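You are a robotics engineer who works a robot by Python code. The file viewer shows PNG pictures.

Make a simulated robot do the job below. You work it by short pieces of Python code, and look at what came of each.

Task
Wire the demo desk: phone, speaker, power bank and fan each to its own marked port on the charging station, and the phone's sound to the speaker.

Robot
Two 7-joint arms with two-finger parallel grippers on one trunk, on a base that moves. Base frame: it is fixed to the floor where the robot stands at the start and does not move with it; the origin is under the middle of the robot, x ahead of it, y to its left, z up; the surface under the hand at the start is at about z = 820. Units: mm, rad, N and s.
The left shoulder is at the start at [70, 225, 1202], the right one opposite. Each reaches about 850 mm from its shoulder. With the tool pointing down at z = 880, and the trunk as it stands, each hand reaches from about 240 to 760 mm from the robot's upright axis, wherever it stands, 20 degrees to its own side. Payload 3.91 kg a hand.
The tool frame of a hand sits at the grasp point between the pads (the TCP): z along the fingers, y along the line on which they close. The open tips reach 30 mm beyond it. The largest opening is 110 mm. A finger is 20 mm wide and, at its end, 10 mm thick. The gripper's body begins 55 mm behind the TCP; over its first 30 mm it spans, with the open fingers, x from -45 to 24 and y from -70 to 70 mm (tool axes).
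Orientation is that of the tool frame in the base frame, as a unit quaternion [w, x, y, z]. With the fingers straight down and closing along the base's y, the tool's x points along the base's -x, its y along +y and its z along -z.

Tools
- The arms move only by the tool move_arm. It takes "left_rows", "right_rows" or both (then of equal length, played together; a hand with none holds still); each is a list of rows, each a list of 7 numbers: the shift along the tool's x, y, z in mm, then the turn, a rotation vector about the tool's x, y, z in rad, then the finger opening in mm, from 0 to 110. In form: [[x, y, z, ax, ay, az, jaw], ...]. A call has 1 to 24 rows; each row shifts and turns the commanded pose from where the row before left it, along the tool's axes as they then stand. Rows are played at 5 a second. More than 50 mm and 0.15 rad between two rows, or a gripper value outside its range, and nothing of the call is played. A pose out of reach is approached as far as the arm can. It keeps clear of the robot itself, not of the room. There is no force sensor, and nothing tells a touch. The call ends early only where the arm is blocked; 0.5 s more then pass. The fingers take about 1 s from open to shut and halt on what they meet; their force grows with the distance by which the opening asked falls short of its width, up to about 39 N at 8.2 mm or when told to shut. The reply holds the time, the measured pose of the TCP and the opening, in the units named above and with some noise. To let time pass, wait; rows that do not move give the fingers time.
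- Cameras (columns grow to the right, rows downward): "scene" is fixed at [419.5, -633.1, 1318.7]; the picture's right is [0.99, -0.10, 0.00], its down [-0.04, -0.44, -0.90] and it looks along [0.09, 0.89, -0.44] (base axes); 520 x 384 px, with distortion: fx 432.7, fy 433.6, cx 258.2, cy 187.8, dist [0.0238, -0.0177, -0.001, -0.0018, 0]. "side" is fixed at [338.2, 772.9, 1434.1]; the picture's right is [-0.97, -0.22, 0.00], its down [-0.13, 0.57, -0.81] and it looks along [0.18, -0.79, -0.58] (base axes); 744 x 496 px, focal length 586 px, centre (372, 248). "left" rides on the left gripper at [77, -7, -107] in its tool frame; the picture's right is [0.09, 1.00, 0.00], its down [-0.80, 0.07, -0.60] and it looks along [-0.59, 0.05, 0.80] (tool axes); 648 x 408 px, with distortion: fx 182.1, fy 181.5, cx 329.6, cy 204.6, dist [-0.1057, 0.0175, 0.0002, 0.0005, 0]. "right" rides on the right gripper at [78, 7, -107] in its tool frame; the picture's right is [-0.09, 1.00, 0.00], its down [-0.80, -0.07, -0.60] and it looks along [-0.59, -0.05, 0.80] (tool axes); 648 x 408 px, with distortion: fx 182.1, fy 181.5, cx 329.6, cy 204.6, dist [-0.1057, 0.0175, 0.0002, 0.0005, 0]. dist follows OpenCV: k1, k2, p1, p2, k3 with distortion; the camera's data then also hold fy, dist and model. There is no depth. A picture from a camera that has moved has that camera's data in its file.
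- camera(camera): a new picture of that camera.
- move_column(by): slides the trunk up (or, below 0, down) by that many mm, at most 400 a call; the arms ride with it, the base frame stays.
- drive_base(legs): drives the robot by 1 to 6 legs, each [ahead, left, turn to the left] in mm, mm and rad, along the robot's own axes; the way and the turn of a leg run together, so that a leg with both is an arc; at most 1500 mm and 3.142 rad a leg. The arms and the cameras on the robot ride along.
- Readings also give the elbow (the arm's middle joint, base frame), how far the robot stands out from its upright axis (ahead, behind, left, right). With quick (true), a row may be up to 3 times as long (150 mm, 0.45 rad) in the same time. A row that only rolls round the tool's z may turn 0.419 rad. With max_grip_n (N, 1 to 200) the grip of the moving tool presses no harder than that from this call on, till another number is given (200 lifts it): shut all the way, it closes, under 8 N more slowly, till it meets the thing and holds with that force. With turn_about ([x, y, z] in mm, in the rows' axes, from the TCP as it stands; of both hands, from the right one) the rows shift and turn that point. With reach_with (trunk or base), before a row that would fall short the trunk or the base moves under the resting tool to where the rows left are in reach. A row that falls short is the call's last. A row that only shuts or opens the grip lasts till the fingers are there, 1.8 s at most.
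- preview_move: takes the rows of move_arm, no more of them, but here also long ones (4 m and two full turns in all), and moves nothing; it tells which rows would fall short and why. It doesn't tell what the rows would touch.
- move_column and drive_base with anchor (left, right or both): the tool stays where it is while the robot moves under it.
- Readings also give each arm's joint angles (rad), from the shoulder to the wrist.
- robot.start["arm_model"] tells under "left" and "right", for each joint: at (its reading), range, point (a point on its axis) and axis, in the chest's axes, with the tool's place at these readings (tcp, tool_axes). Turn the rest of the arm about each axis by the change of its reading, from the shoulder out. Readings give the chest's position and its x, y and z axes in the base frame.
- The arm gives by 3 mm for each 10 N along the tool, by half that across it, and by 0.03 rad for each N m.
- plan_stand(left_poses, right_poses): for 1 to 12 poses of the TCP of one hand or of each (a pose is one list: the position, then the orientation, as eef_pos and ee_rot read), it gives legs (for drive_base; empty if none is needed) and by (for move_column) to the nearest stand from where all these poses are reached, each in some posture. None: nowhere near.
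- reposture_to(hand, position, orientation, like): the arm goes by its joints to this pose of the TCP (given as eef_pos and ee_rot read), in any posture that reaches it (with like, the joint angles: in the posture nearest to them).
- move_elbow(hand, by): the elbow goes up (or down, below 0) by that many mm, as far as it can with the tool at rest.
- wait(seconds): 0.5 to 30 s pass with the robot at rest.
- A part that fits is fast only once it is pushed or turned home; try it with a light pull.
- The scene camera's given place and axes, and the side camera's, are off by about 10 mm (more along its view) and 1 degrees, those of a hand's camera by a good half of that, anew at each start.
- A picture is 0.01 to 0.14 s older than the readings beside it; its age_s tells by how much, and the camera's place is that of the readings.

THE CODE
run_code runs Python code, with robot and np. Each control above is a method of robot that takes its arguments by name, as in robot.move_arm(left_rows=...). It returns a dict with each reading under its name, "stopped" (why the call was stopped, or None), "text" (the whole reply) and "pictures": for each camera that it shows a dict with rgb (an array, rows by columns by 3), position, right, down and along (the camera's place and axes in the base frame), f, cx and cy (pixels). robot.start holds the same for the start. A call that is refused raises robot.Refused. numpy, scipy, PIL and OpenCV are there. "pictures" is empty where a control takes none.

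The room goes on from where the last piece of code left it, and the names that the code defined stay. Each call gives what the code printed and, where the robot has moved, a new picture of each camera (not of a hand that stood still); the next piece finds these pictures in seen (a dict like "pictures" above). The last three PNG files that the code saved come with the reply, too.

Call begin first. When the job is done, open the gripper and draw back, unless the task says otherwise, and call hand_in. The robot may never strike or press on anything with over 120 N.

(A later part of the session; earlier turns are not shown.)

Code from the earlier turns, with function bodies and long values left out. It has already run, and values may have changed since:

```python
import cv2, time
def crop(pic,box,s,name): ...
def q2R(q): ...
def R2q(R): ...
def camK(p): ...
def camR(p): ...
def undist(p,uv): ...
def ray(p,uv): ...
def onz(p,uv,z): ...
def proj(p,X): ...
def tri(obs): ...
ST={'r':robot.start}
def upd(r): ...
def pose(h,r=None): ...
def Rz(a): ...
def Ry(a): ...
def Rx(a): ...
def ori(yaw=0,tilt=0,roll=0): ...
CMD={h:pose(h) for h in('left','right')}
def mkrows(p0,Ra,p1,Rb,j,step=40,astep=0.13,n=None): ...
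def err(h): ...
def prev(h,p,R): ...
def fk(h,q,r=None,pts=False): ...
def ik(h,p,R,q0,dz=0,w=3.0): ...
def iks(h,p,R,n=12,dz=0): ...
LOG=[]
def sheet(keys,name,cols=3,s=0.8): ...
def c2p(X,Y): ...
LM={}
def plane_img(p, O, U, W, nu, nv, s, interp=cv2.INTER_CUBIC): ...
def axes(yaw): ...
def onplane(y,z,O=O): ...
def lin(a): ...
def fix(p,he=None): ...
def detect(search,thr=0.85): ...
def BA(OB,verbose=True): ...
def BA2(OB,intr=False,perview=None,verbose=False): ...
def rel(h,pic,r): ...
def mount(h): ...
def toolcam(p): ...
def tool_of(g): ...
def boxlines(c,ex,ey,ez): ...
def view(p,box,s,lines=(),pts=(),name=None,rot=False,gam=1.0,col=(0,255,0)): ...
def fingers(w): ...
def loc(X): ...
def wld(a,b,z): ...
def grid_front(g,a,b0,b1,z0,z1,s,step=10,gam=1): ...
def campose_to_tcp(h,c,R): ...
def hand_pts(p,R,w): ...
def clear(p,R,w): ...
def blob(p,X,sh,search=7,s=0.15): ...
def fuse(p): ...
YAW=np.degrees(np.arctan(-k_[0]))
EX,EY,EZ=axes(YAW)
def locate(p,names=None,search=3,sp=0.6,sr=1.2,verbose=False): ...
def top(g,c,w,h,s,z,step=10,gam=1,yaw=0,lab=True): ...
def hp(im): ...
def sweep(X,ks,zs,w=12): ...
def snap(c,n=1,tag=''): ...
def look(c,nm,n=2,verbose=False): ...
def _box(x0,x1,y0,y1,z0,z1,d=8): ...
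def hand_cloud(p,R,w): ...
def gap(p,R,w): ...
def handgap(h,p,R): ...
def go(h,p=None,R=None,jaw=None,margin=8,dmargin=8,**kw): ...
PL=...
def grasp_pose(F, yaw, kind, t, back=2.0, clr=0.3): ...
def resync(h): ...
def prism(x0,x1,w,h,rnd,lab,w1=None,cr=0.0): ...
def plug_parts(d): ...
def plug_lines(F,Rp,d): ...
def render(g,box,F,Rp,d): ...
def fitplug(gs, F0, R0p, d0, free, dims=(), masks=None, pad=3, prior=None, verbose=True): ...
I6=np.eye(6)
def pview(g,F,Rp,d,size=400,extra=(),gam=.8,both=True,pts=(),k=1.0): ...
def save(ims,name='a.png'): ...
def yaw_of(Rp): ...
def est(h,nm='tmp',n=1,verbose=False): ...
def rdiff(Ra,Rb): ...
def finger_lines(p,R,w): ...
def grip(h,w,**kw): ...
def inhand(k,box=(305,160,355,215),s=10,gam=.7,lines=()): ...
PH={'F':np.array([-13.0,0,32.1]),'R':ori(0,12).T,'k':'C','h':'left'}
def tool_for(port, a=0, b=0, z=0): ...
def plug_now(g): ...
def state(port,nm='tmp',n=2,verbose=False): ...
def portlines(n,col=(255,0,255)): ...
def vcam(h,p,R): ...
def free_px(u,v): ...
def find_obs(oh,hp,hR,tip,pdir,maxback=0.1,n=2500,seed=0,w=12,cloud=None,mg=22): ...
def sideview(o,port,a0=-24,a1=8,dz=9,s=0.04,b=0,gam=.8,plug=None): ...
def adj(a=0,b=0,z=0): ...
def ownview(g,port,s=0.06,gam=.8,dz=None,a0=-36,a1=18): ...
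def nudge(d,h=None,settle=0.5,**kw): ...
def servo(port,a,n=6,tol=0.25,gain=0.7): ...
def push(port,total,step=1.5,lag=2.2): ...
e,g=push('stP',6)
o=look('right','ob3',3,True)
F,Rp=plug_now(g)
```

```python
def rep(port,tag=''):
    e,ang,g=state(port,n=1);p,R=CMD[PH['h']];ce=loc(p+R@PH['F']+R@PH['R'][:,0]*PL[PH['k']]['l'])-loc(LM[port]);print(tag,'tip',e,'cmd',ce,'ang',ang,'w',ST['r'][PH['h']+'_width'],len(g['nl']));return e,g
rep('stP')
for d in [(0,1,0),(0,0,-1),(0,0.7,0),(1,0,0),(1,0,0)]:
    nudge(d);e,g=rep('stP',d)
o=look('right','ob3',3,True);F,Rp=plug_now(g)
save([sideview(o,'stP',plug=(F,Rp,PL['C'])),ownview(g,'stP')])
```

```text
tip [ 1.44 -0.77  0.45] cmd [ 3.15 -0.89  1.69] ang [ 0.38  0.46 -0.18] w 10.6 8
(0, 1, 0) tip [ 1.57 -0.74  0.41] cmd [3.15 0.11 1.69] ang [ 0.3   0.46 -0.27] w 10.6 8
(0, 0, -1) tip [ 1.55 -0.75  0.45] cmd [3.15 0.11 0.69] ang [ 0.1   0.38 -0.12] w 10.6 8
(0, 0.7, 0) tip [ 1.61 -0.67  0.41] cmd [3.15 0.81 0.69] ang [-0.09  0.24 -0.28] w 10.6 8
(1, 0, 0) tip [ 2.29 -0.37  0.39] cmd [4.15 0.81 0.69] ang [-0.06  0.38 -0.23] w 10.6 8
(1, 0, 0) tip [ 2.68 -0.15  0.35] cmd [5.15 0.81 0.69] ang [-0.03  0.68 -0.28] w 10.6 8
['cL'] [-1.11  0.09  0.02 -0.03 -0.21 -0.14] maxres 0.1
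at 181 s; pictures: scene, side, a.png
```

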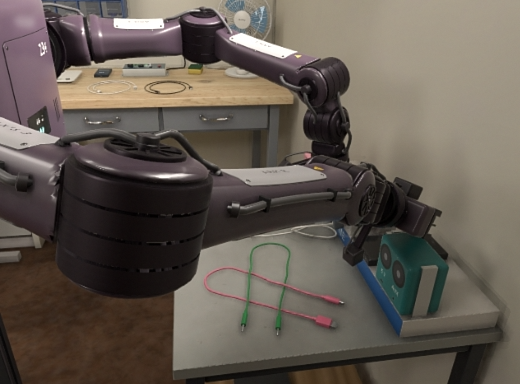

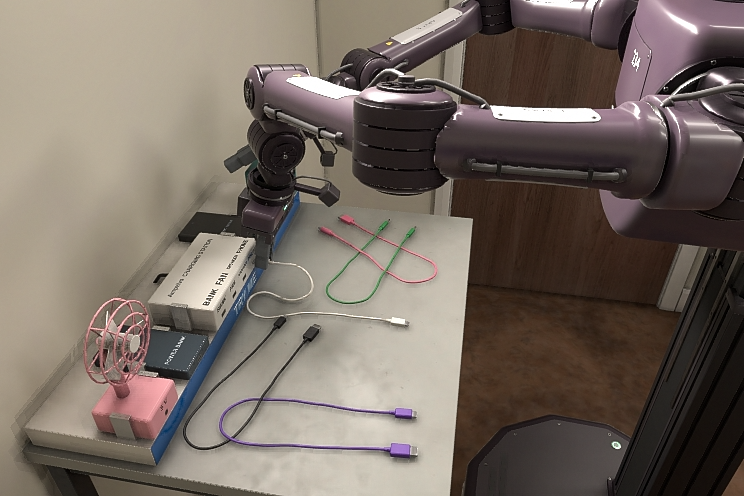

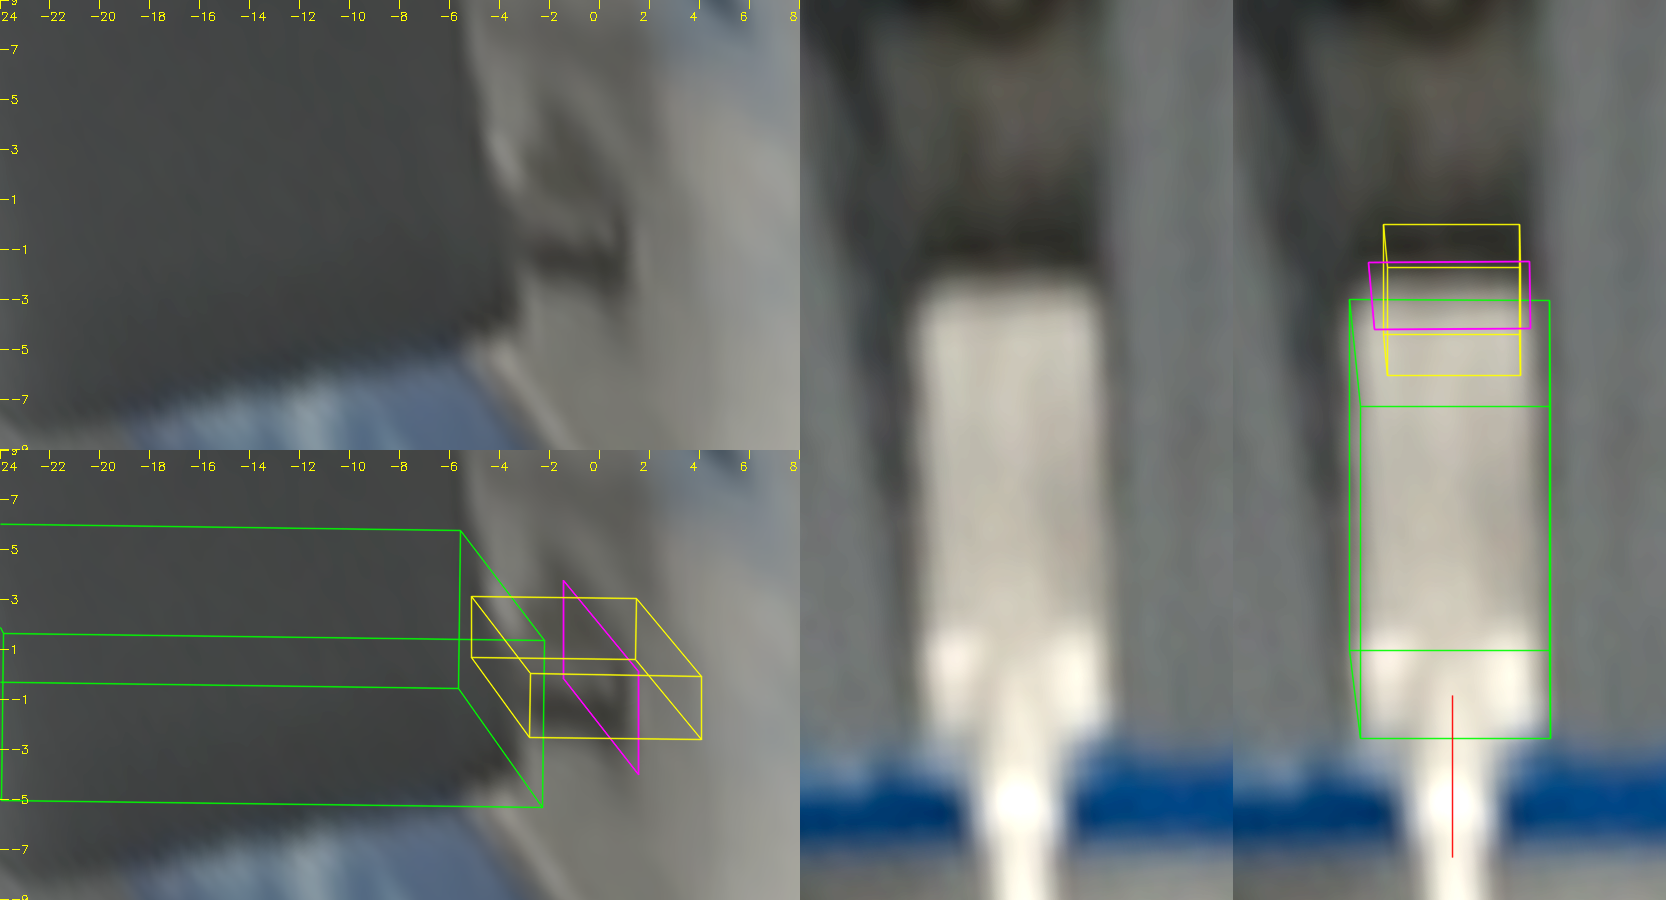

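```python
def cmdtip(port):
    p,R=CMD[PH['h']];return loc(p+R@PH['F']+R@PH['R'][:,0]*PL[PH['k']]['l'])-loc(LM[port])
for i in range(7):
    nudge((1,0,0));e,g=rep('stP')
    if cmdtip('stP')[0]-e[0]>4.5: break
o=look('right','ob3',3,True);F,Rp=plug_now(g)
save([sideview(o,'stP',plug=(F,Rp,PL['C'])),ownview(g,'stP')])
```

```text
tip [ 3.27 -0.05  0.37] cmd [6.15 0.81 0.69] ang [ 0.06  0.66 -0.16] w 10.6 8
 tip [ 3.27 -0.08  0.39] cmd [7.15 0.81 0.69] ang [ 0.08  0.66 -0.14] w 10.6 8
 tip [ 3.41 -0.04  0.39] cmd [8.15 0.81 0.69] ang [ 0.08  0.84 -0.17] w 10.6 8
['cL'] [-1.5   0.18  0.07 -0.06 -0.24 -0.16] maxres 0.1
at 184 s; pictures: scene, side, a.png
```

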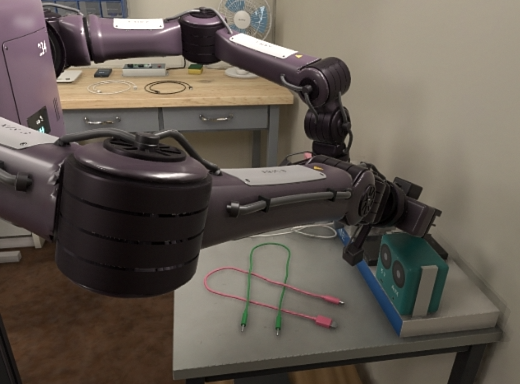

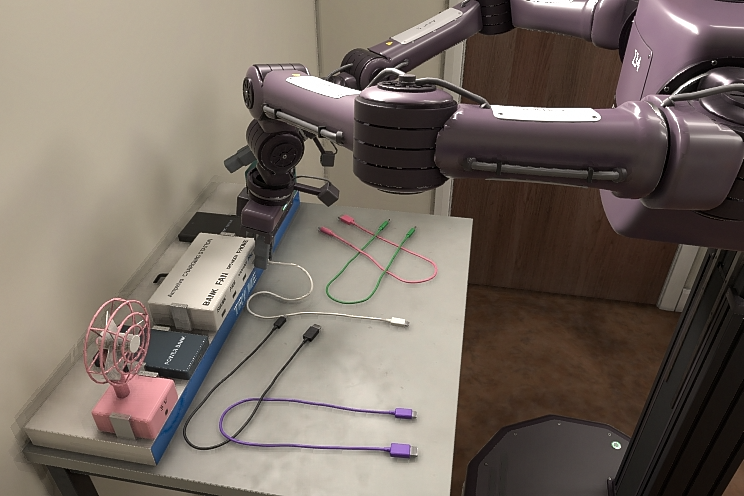

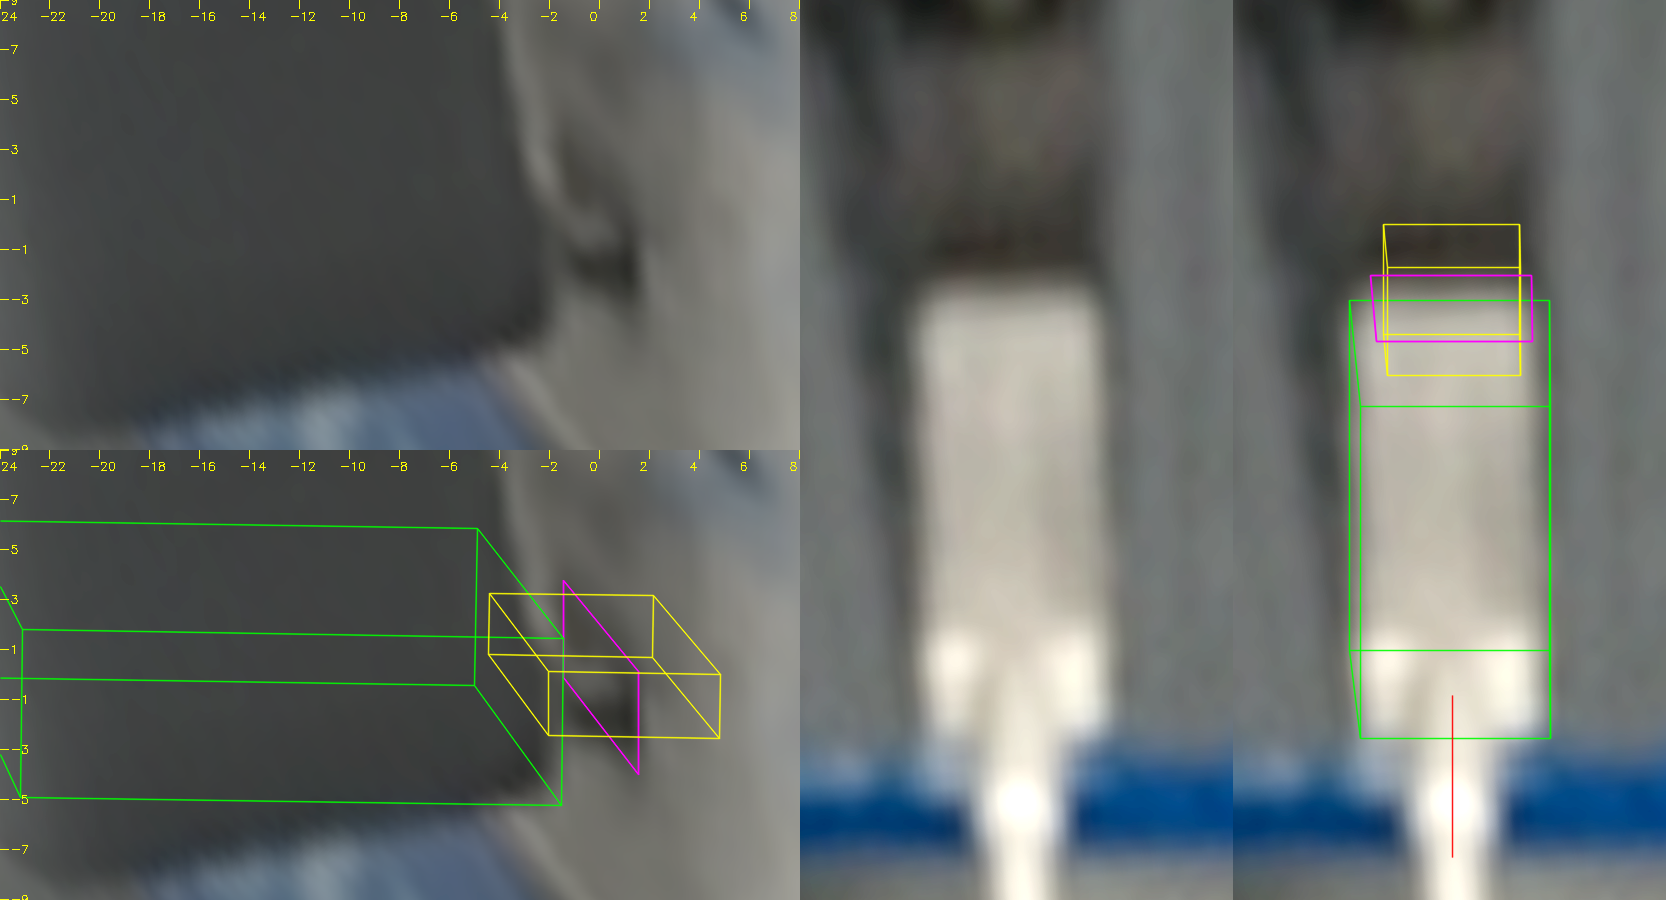

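```python
for p in LOG[-26:]:
    if p['cam']=='left': rd=p['rd'];print(p['id'],rd['t'],loc(p['cmd']['left'][0]),rd['chest position'],rd['chest axes'][0],rd['chest axes'][1],rd['robot x, y, heading'],rd['left_joint angles'])
```

```text
67 166.6 [-36.35 -42.09 897.64] [63.4, -0.0, 1197.3] [1.0, 0.0, -0.0054] [0.0, 1.0, 0.0005] [56.7, 2.4, -0.003] [1.618, 0.274, -1.787, 1.203, -1.279, -0.066, 2.555]
68 168.1 [-28.5  -42.95 897.23] [63.3, -0.1, 1197.3] [1.0, 0.0, -0.0053] [0.0, 1.0, 0.0005] [56.7, 2.4, -0.003] [1.614, 0.253, -1.791, 1.154, -1.274, -0.054, 2.529]
69 168.9 [-28.48 -43.33 897.22] [63.3, -0.1, 1197.3] [1.0, 0.0, -0.0053] [0.0, 1.0, 0.0005] [56.7, 2.4, -0.003] [1.616, 0.253, -1.791, 1.152, -1.276, -0.054, 2.529]
70 170.2 [-28.49 -43.77 897.16] [63.3, -0.1, 1197.3] [1.0, 0.0, -0.0053] [0.0, 1.0, 0.0005] [56.7, 2.4, -0.003] [1.614, 0.251, -1.791, 1.15, -1.274, -0.056, 2.529]
71 171.2 [-28.35 -43.51 897.53] [63.3, -0.1, 1197.3] [1.0, 0.0, -0.0053] [0.0, 1.0, 0.0005] [56.7, 2.4, -0.003] [1.614, 0.251, -1.791, 1.148, -1.274, -0.054, 2.527]
72 172.0 [-28.63 -43.63 897.79] [63.3, -0.1, 1197.3] [1.0, 0.0, -0.0053] [0.0, 1.0, 0.0005] [56.7, 2.4, -0.003] [1.614, 0.251, -1.791, 1.152, -1.276, -0.056, 2.531]
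74 172.0 [-28.63 -43.63 897.79] [63.3, -0.1, 1197.3] [1.0, 0.0, -0.0053] [0.0, 1.0, 0.0005] [56.7, 2.4, -0.003] [1.614, 0.251, -1.791, 1.152, -1.276, -0.056, 2.531]
75 173.1 [-28.   -43.13 897.88] [63.3, -0.1, 1197.3] [1.0, 0.0, -0.0053] [0.0, 1.0, 0.0005] [56.7, 2.4, -0.003] [1.614, 0.251, -1.791, 1.148, -1.276, -0.054, 2.527]
76 173.1 [-28.   -43.13 897.88] [63.3, -0.1, 1197.3] [1.0, 0.0, -0.0053] [0.0, 1.0, 0.0005] [56.7, 2.4, -0.003] [1.614, 0.251, -1.791, 1.148, -1.276, -0.054, 2.527]
77 174.0 [-26.5  -43.13 897.88] [63.1, -0.0, 1197.3] [1.0, 0.0001, -0.0051] [-0.0001, 1.0, 0.0005] [56.6, 2.4, -0.003] [1.614, 0.246, -1.791, 1.138, -1.276, -0.052, 2.524]
78 175.0 [-25.   -43.13 897.88] [61.3, 0.4, 1196.8] [1.0, 0.0, -0.0049] [0.0, 1.0, 0.0006] [56.6, 2.4, -0.003] [1.614, 0.243, -1.792, 1.127, -1.276, -0.045, 2.515]
79 176.0 [-23.5  -43.13 897.88] [61.4, -0.3, 1196.7] [1.0, 0.0, -0.0044] [0.0, 1.0, 0.0006] [56.6, 2.4, -0.003] [1.613, 0.236, -1.792, 1.114, -1.278, -0.04, 2.508]
80 176.9 [-22.   -43.13 897.88] [61.0, -0.3, 1196.7] [1.0, 0.0, -0.004] [0.0, 1.0, 0.0006] [56.6, 2.4, -0.003] [1.613, 0.23, -1.792, 1.103, -1.279, -0.037, 2.503]
82 176.9 [-22.   -43.13 897.88] [61.0, -0.3, 1196.7] [1.0, 0.0, -0.004] [0.0, 1.0, 0.0006] [56.6, 2.4, -0.003] [1.613, 0.23, -1.792, 1.103, -1.279, -0.037, 2.503]
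83 177.6 [-22.   -42.13 897.88] [60.9, -0.5, 1196.7] [1.0, -0.0001, -0.0039] [0.0001, 1.0, 0.0008] [56.6, 2.4, -0.003] [1.613, 0.232, -1.792, 1.103, -1.279, -0.033, 2.499]
84 178.4 [-22.   -42.13 896.88] [61.4, -0.6, 1196.7] [1.0, 0.0, -0.0043] [0.0, 1.0, 0.0008] [56.7, 2.4, -0.003] [1.613, 0.237, -1.791, 1.11, -1.278, -0.037, 2.505]
85 179.4 [-22.   -41.43 896.88] [60.3, -1.5, 1197.1] [1.0, -0.0001, -0.004] [0.0001, 1.0, 0.0012] [56.6, 2.4, -0.003] [1.611, 0.243, -1.789, 1.114, -1.272, -0.037, 2.501]
86 180.3 [-21.   -41.43 896.88] [60.1, -1.4, 1197.1] [1.0, 0.0, -0.0038] [0.0, 1.0, 0.0011] [56.6, 2.4, -0.003] [1.611, 0.239, -1.791, 1.107, -1.274, -0.035, 2.498]
87 181.1 [-20.   -41.43 896.88] [59.9, -1.4, 1197.1] [1.0, 0.0, -0.0037] [0.0, 1.0, 0.0011] [56.6, 2.4, -0.003] [1.611, 0.234, -1.791, 1.094, -1.276, -0.028, 2.491]
89 182.2 [-19.   -41.43 896.88] [59.4, -0.8, 1196.7] [1.0, 0.0001, -0.003] [-0.0001, 1.0, 0.0009] [56.6, 2.4, -0.003] [1.609, 0.227, -1.792, 1.084, -1.278, -0.026, 2.489]
90 183.0 [-18.   -41.43 896.88] [59.4, -0.8, 1196.7] [1.0, 0.0, -0.003] [0.0, 1.0, 0.0009] [56.6, 2.4, -0.003] [1.609, 0.227, -1.792, 1.084, -1.278, -0.026, 2.489]
91 183.8 [-17.   -41.43 896.88] [59.5, -0.9, 1196.7] [1.0, 0.0, -0.0032] [0.0, 1.0, 0.001] [56.6, 2.4, -0.003] [1.611, 0.225, -1.792, 1.079, -1.279, -0.023, 2.485]
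at 184 s; pictures: none, as the robot has not moved
```

```python
def rep(port,tag='',n=1):
    e,ang,g=state(port,n=n);print(tag,'tip',e,'cmd',cmdtip(port),'ang',ang,'w',ST['r'][PH['h']+'_width'],len(g['nl']),'chest',ST['r']['chest position'],ST['r']['chest axes'][0][2]);return e,g
for i in range(4):
    nudge((-1.5,0,0));e,g=rep('stP')
o=look('right','ob3',3,True);F,Rp=plug_now(g)
save([sideview(o,'stP',plug=(F,Rp,PL['C'])),ownview(g,'stP')])
```

```text
tip [ 3.49 -0.03  0.4 ] cmd [6.65 0.81 0.69] ang [ 0.07  0.62 -0.16] w 10.6 8 chest [59.6, -0.8, 1196.7] -0.0032
 tip [ 3.49 -0.05  0.4 ] cmd [5.15 0.81 0.69] ang [ 0.05  0.47 -0.16] w 10.6 8 chest [60.9, -0.9, 1197.3] -0.0036
 tip [3.52 0.02 0.34] cmd [3.65 0.81 0.69] ang [-0.05  0.2  -0.17] w 10.6 8 chest [61.1, -1.8, 1197.0] -0.0044
 tip [3.53 0.06 0.33] cmd [2.15 0.81 0.69] ang [-0.02 -0.02 -0.1 ] w 10.6 8 chest [61.5, -0.2, 1196.6] -0.0048
['cL'] [-1.6   0.05 -0.02 -0.01 -0.24 -0.16] maxres 0.1
at 188 s; pictures: scene, side, a.png
```

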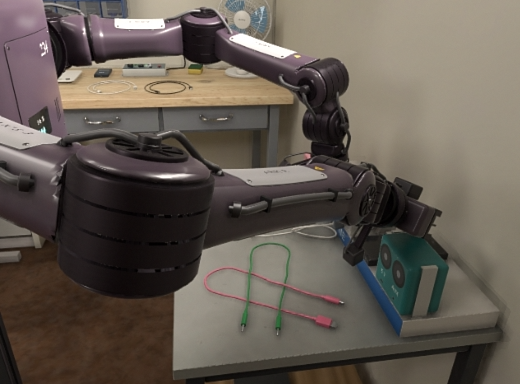

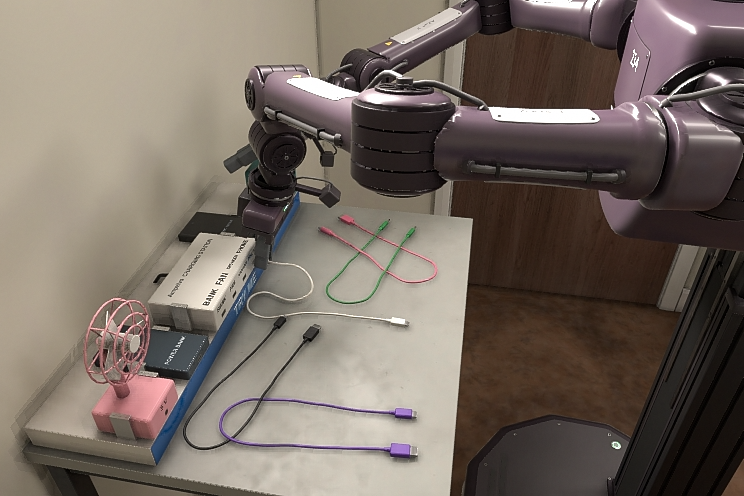

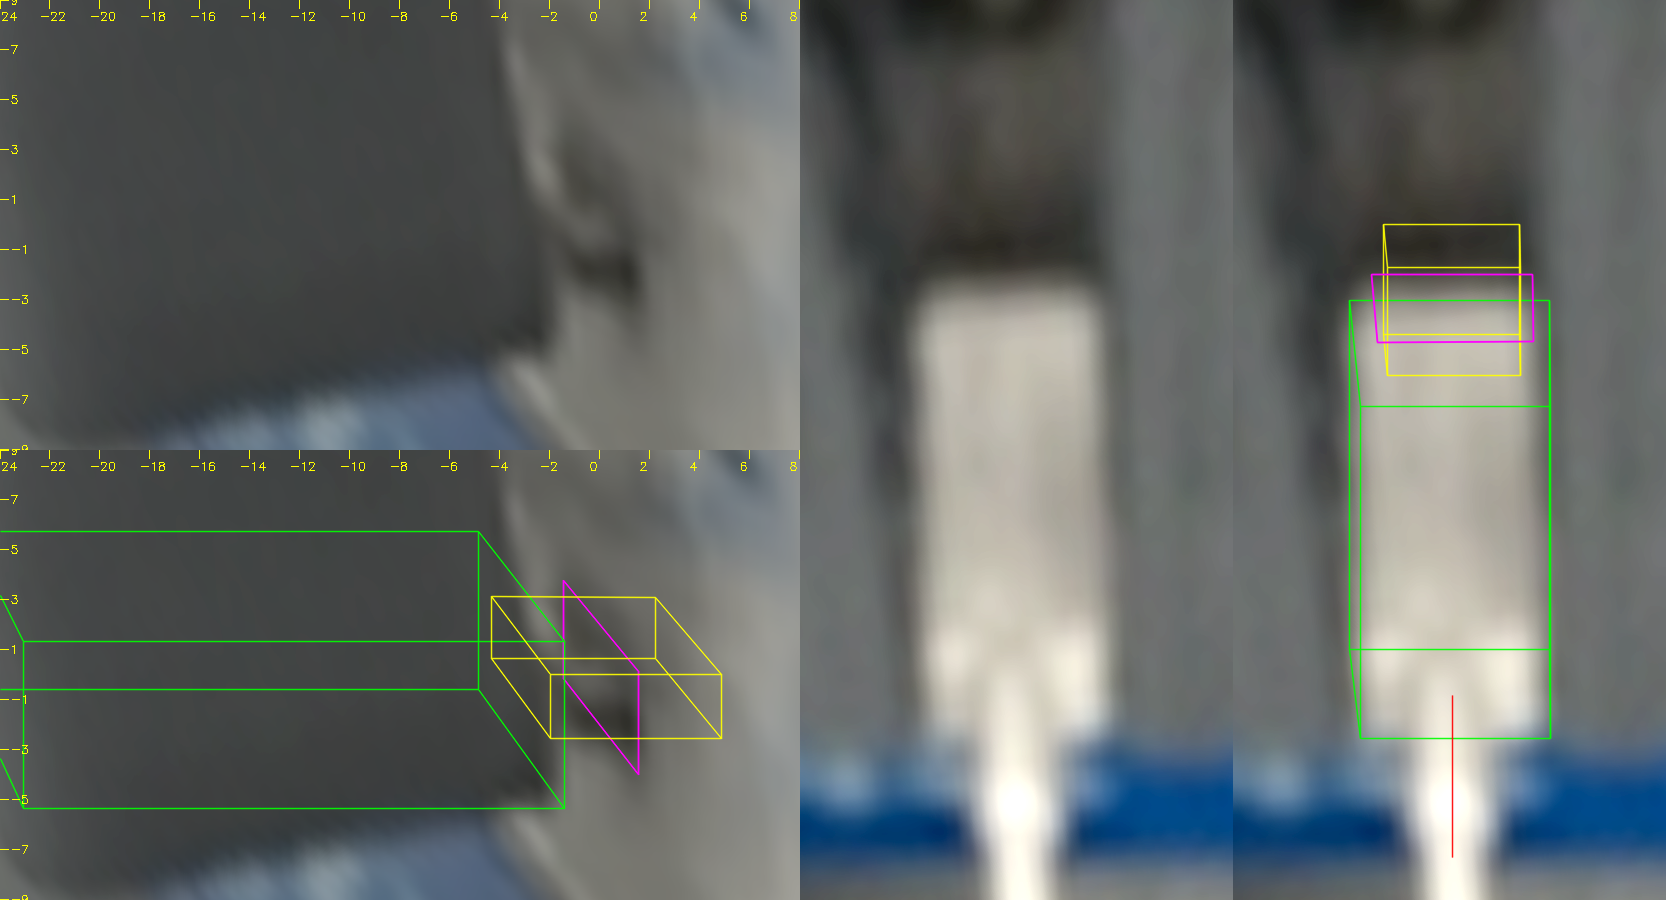

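```python
nudge((0.5,-1.0,0.9));e,g=rep('stP')
ims=[ownview(g,'stP')]
grip('left',20);e,g=rep('stP',n=3)
o=look('right','ob3',3,True);F,Rp=plug_now(g)
save([sideview(o,'stP',plug=(F,Rp,PL['C'])),ownview(g,'stP')])
```

```text
tip [3.53 0.04 0.35] cmd [ 2.65 -0.19  1.59] ang [-0.02  0.04 -0.09] w 10.6 8 chest [61.8, -0.2, 1196.6] -0.0051
width 19.9 None
 tip [4.15 0.37 0.59] cmd [ 2.65 -0.19  1.59] ang [ 0.04  0.14 -0.08] w 19.9 7 chest [63.0, -0.1, 1198.1] -0.0053
['cL'] [-1.63  0.09  0.01 -0.02 -0.24 -0.16] maxres 0.1
at 190 s; pictures: scene, left, side, a.png
```

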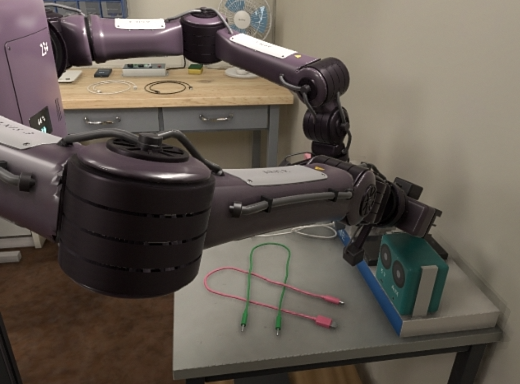

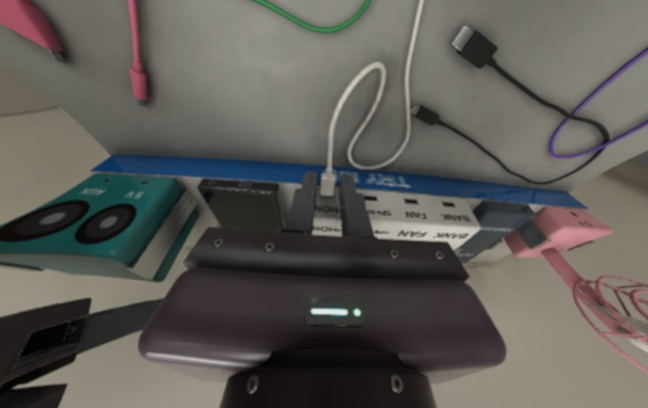

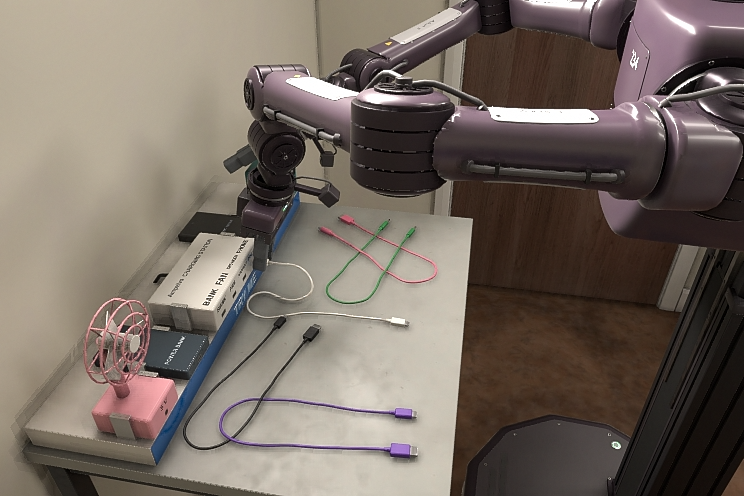

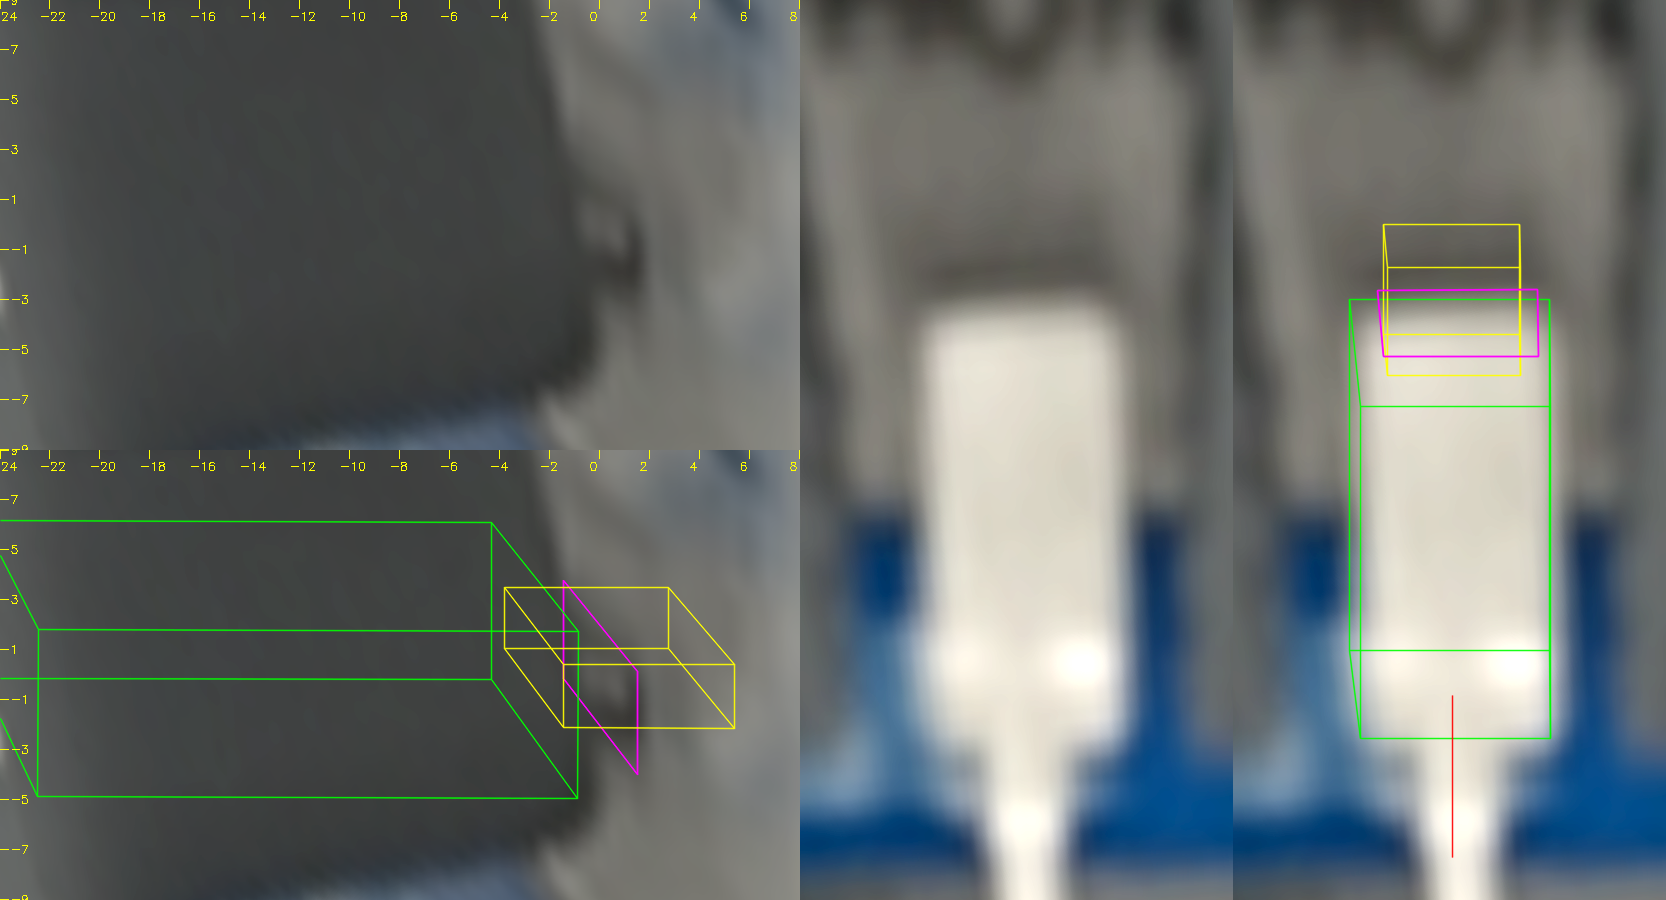

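```python
nudge((-2,0,18),step=5);e,g=rep('stP',n=3)
o=look('right','ob3',4,True)
f=fitplug([o,g],LM['stP']-3*EX,Rz(YAW),PL['C'],I6)
print(loc(f[0])-loc(LM['stP']))
save([sideview(o,'stP',a0=-36,s=.05,plug=f),pview(g,*f,size=360)])
```

```text
tip [ 1.14  0.56 19.03] cmd [ 0.65 -0.19 19.59] ang [ 0.03  0.12 -0.08] w 19.9 8 chest [62.9, -0.1, 1198.1] -0.0053
['cL'] [-1.59  0.2   0.08 -0.06 -0.24 -0.16] maxres 0.1
fit [696.76  79.08 869.36] ypr [4.49 1.21 4.32] dx [-0.23  0.88  0.41  4.3   1.27  1.58] {} rms 13.6
[-3.23  0.88  0.41]
at 192 s; pictures: scene, left, side, a.png
```

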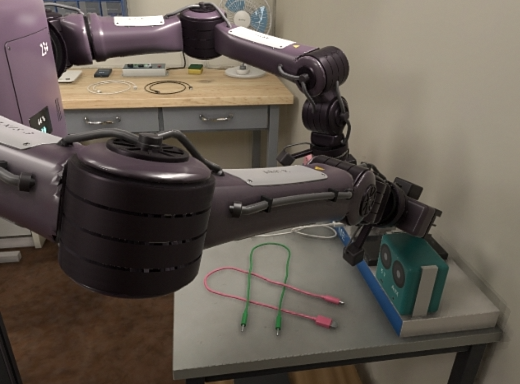

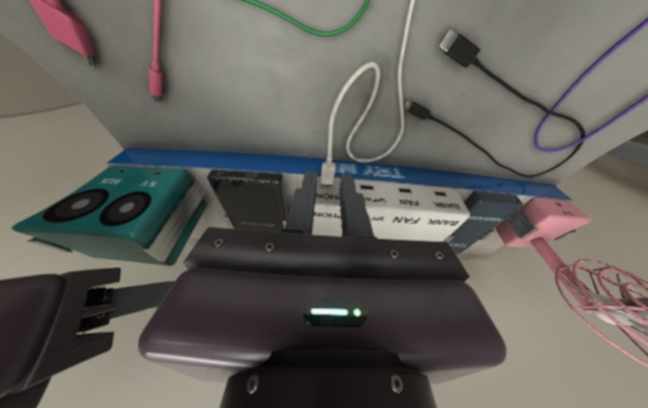

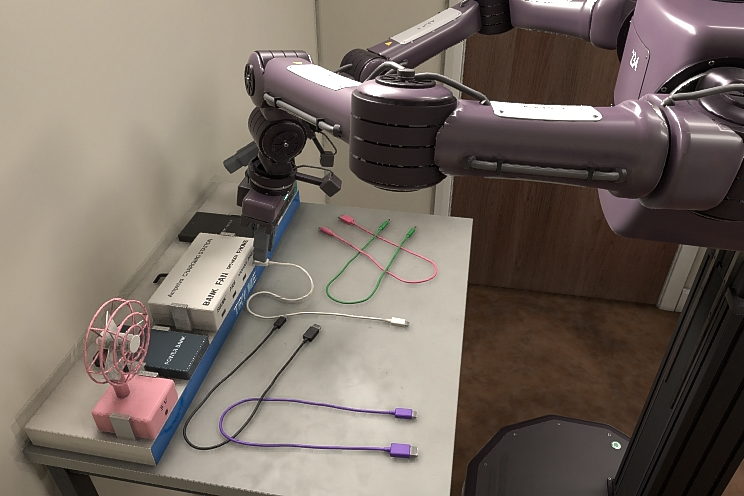

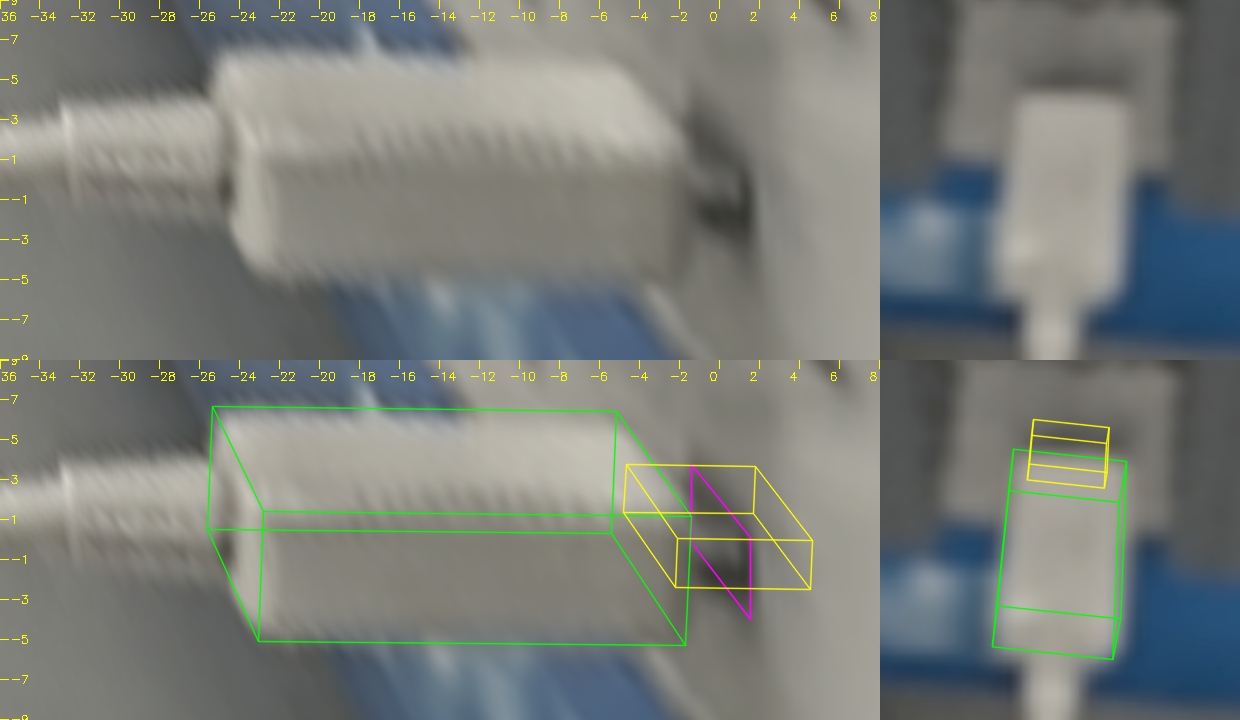

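```python
nudge((0.5,0.2,-20),step=5);e,g=rep('stP',n=2)
grip('left',0)
e,ang,g=state('stP',n=2);p,R=tool_of(g)
PH['F']=(LM['stP']-3.2*EX-p)@R;print(PH['F'])
e,g=rep('stP');c0=cmdtip('stP')[0]-e[0];ims=[ownview(g,'stP')]
for i in range(12):
    nudge((1.5 if i<3 else 1,0,0));e,g=rep('stP')
    if cmdtip('stP')[0]-e[0]-c0>7.5: break
o=look('right','ob3',3,True);F,Rp=plug_now(g)
save([sideview(o,'stP',plug=(F,Rp,PL['C'])),ownview(g,'stP')])
```

```text
tip [ 1.44 -0.15 -1.44] cmd [ 1.15  0.01 -0.41] ang [ 0.04  0.09 -0.09] w 19.9 7 chest [62.9, -0.1, 1198.1] -0.0053
width 10.7 None
[-15.13  -0.23  30.09]
 tip [ 3.51 -0.    0.03] cmd [ 3.71 -0.37  0.55] ang [-0.04 -0.36 -0.12] w 10.7 8 chest [62.9, -0.2, 1198.1] -0.0053
 tip [ 3.49 -0.09  0.04] cmd [ 5.21 -0.37  0.55] ang [-0.01 -0.22 -0.18] w 10.7 8 chest [61.2, -1.1, 1196.6] -0.0044
 tip [ 3.48 -0.1   0.04] cmd [ 6.71 -0.37  0.55] ang [ 0.06 -0.09 -0.18] w 10.7 8 chest [60.7, -1.0, 1196.6] -0.004
 tip [ 3.49 -0.12  0.01] cmd [ 8.21 -0.37  0.55] ang [ 0.12  0.27 -0.15] w 10.7 8 chest [59.3, -0.7, 1198.5] -0.0033
 tip [ 3.52 -0.13 -0.  ] cmd [ 9.21 -0.37  0.55] ang [ 0.17  0.4  -0.15] w 10.7 8 chest [58.9, -0.6, 1198.5] -0.0029
 tip [ 6.44 -0.43 -0.15] cmd [10.21 -0.37  0.55] ang [ 0.15  0.34 -0.13] w 10.7 8 chest [59.4, -0.6, 1198.5] -0.0033
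 tip [ 6.56 -0.45 -0.16] cmd [11.21 -0.37  0.55] ang [ 0.15  0.51 -0.17] w 10.7 8 chest [59.3, -0.7, 1198.5] -0.0032
 tip [ 6.62 -0.5  -0.15] cmd [12.21 -0.37  0.55] ang [ 0.2   0.57 -0.17] w 10.7 8 chest [58.4, -0.5, 1197.0] -0.0025
 tip [ 6.64 -0.48 -0.15] cmd [13.21 -0.37  0.55] ang [ 0.21  0.56 -0.18] w 10.7 8 chest [58.4, -0.5, 1197.0] -0.0025
 tip [ 6.76 -0.43 -0.22] cmd [14.21 -0.37  0.55] ang [0.23 0.88 0.02] w 10.7 8 chest [57.1, -0.6, 1196.9] -0.0017
 tip [ 6.8  -0.45 -0.24] cmd [15.21 -0.37  0.55] ang [0.28 1.02 0.05] w 10.7 8 chest [56.6, -0.4, 1196.9] -0.0012
['cL', 'cR'] [-1.12  0.92 -0.49  0.06 -0.05 -0.48] maxres 0.1
at 204 s; pictures: scene, left, side, a.png
```

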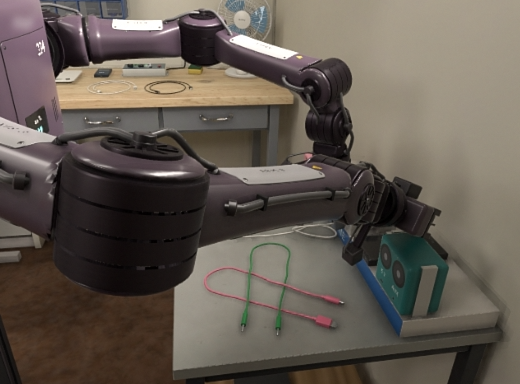

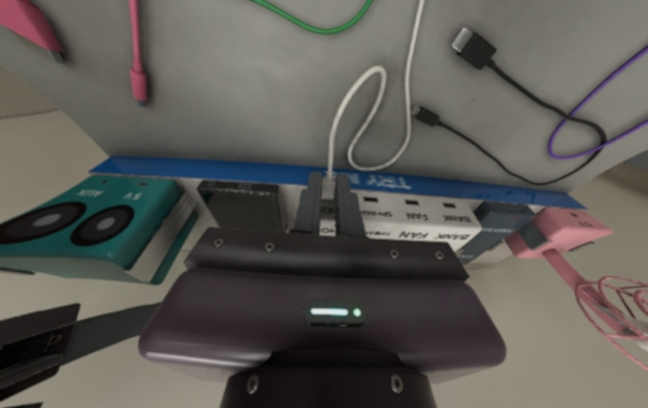

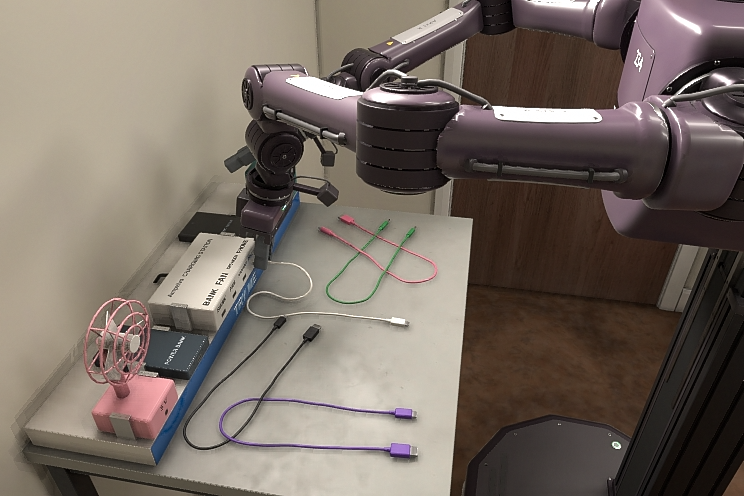

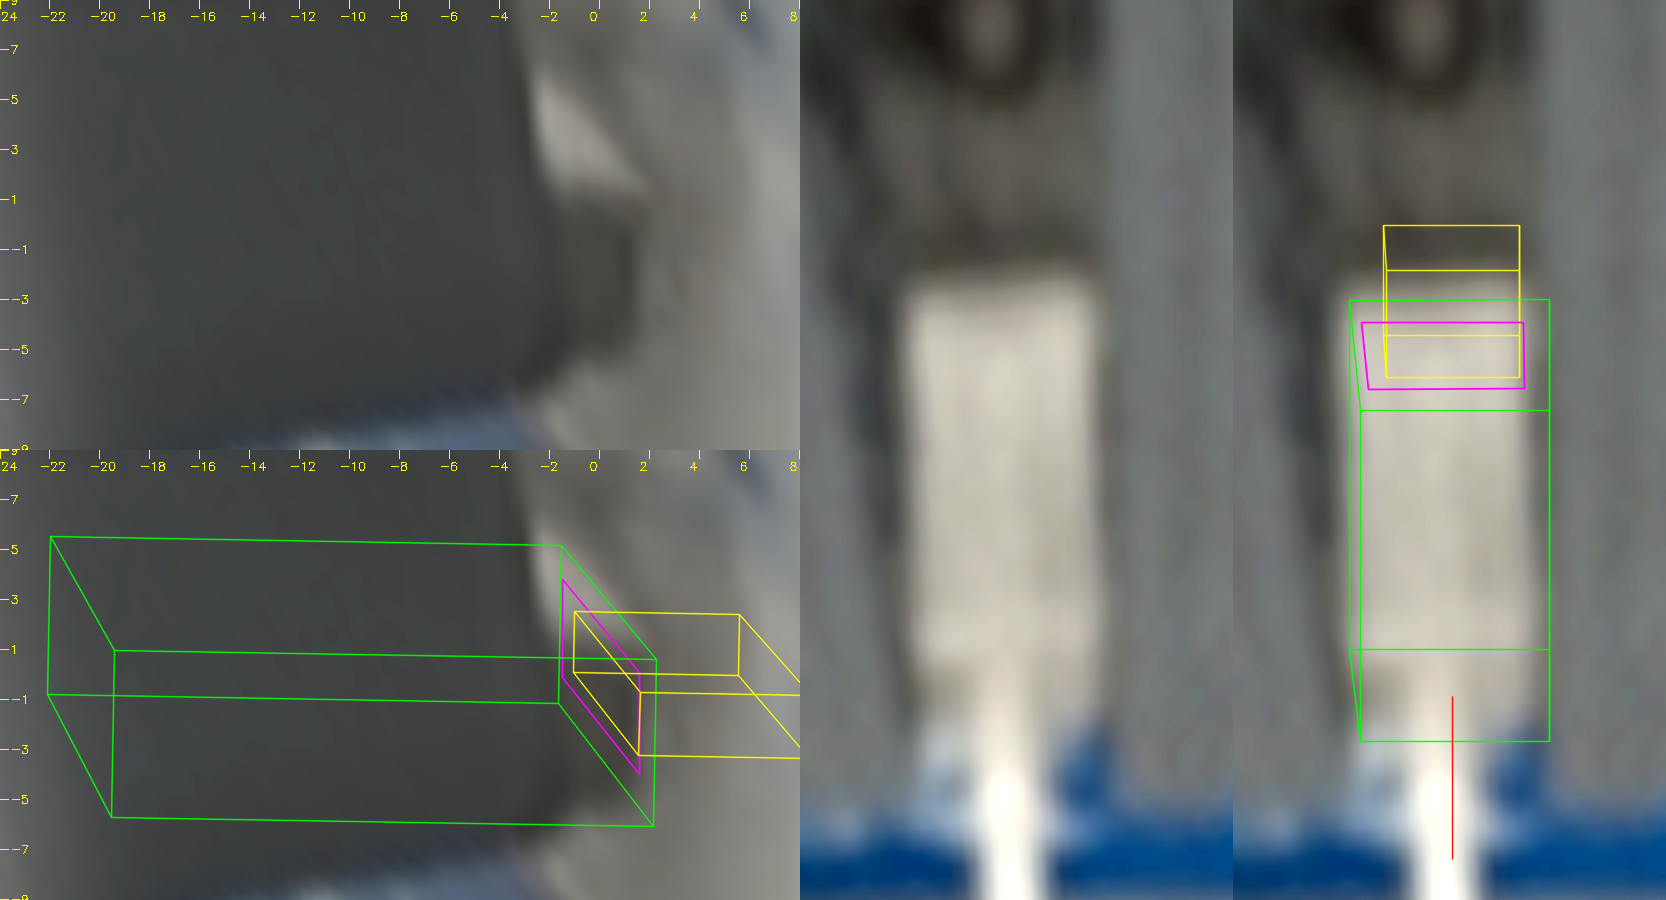

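```python
nudge((-8.4,0,0));e,g=rep('stP','neutral')
nudge((-2.2,0,0));e,g=rep('stP','pull')
nudge((2.8,0,0));e,g=rep('stP','back')
grip('left',22);nudge((-4,0,25),step=6);e,g=rep('stP',n=3)
o=look('right','ob3',4,True)
f=fitplug([o,g],LM['stP'],Rz(YAW),PL['C'],I6)
print(loc(f[0])-loc(LM['stP']))
save([sideview(o,'stP',a0=-36,s=.05,plug=f),pview(g,*f,size=360)])
```

```text
neutral tip [ 6.76 -0.48 -0.08] cmd [ 6.81 -0.37  0.55] ang [ 0.01 -0.11  0.16] w 10.7 8 chest [62.2, -1.7, 1197.3] -0.0052
pull tip [ 6.71 -0.48 -0.04] cmd [ 4.61 -0.37  0.55] ang [-0.12 -0.43  0.17] w 10.7 8 chest [62.5, -1.4, 1202.4] -0.006
back tip [ 6.74 -0.46 -0.11] cmd [ 7.41 -0.37  0.55] ang [ 0.04 -0.1   0.17] w 10.7 8 chest [61.5, -1.7, 1201.0] -0.0048
width 21.9 None
 tip [ 4.85  0.21 25.12] cmd [ 3.41 -0.37 25.55] ang [ 0.08 -0.01  0.17] w 21.9 8 chest [62.4, -0.1, 1202.5] -0.0053
['cL', 'cR'] [-0.91  0.63 -0.88 -0.08 -0.35 -0.04] maxres 0.1
fit [700.    79.31 868.82] ypr [5.36 1.15 5.25] dx [ 0.01  0.95 -0.12  5.22  1.26  2.44] {} rms 13.5
[ 0.01  0.95 -0.12]
at 211 s; pictures: scene, left, side, a.png
```

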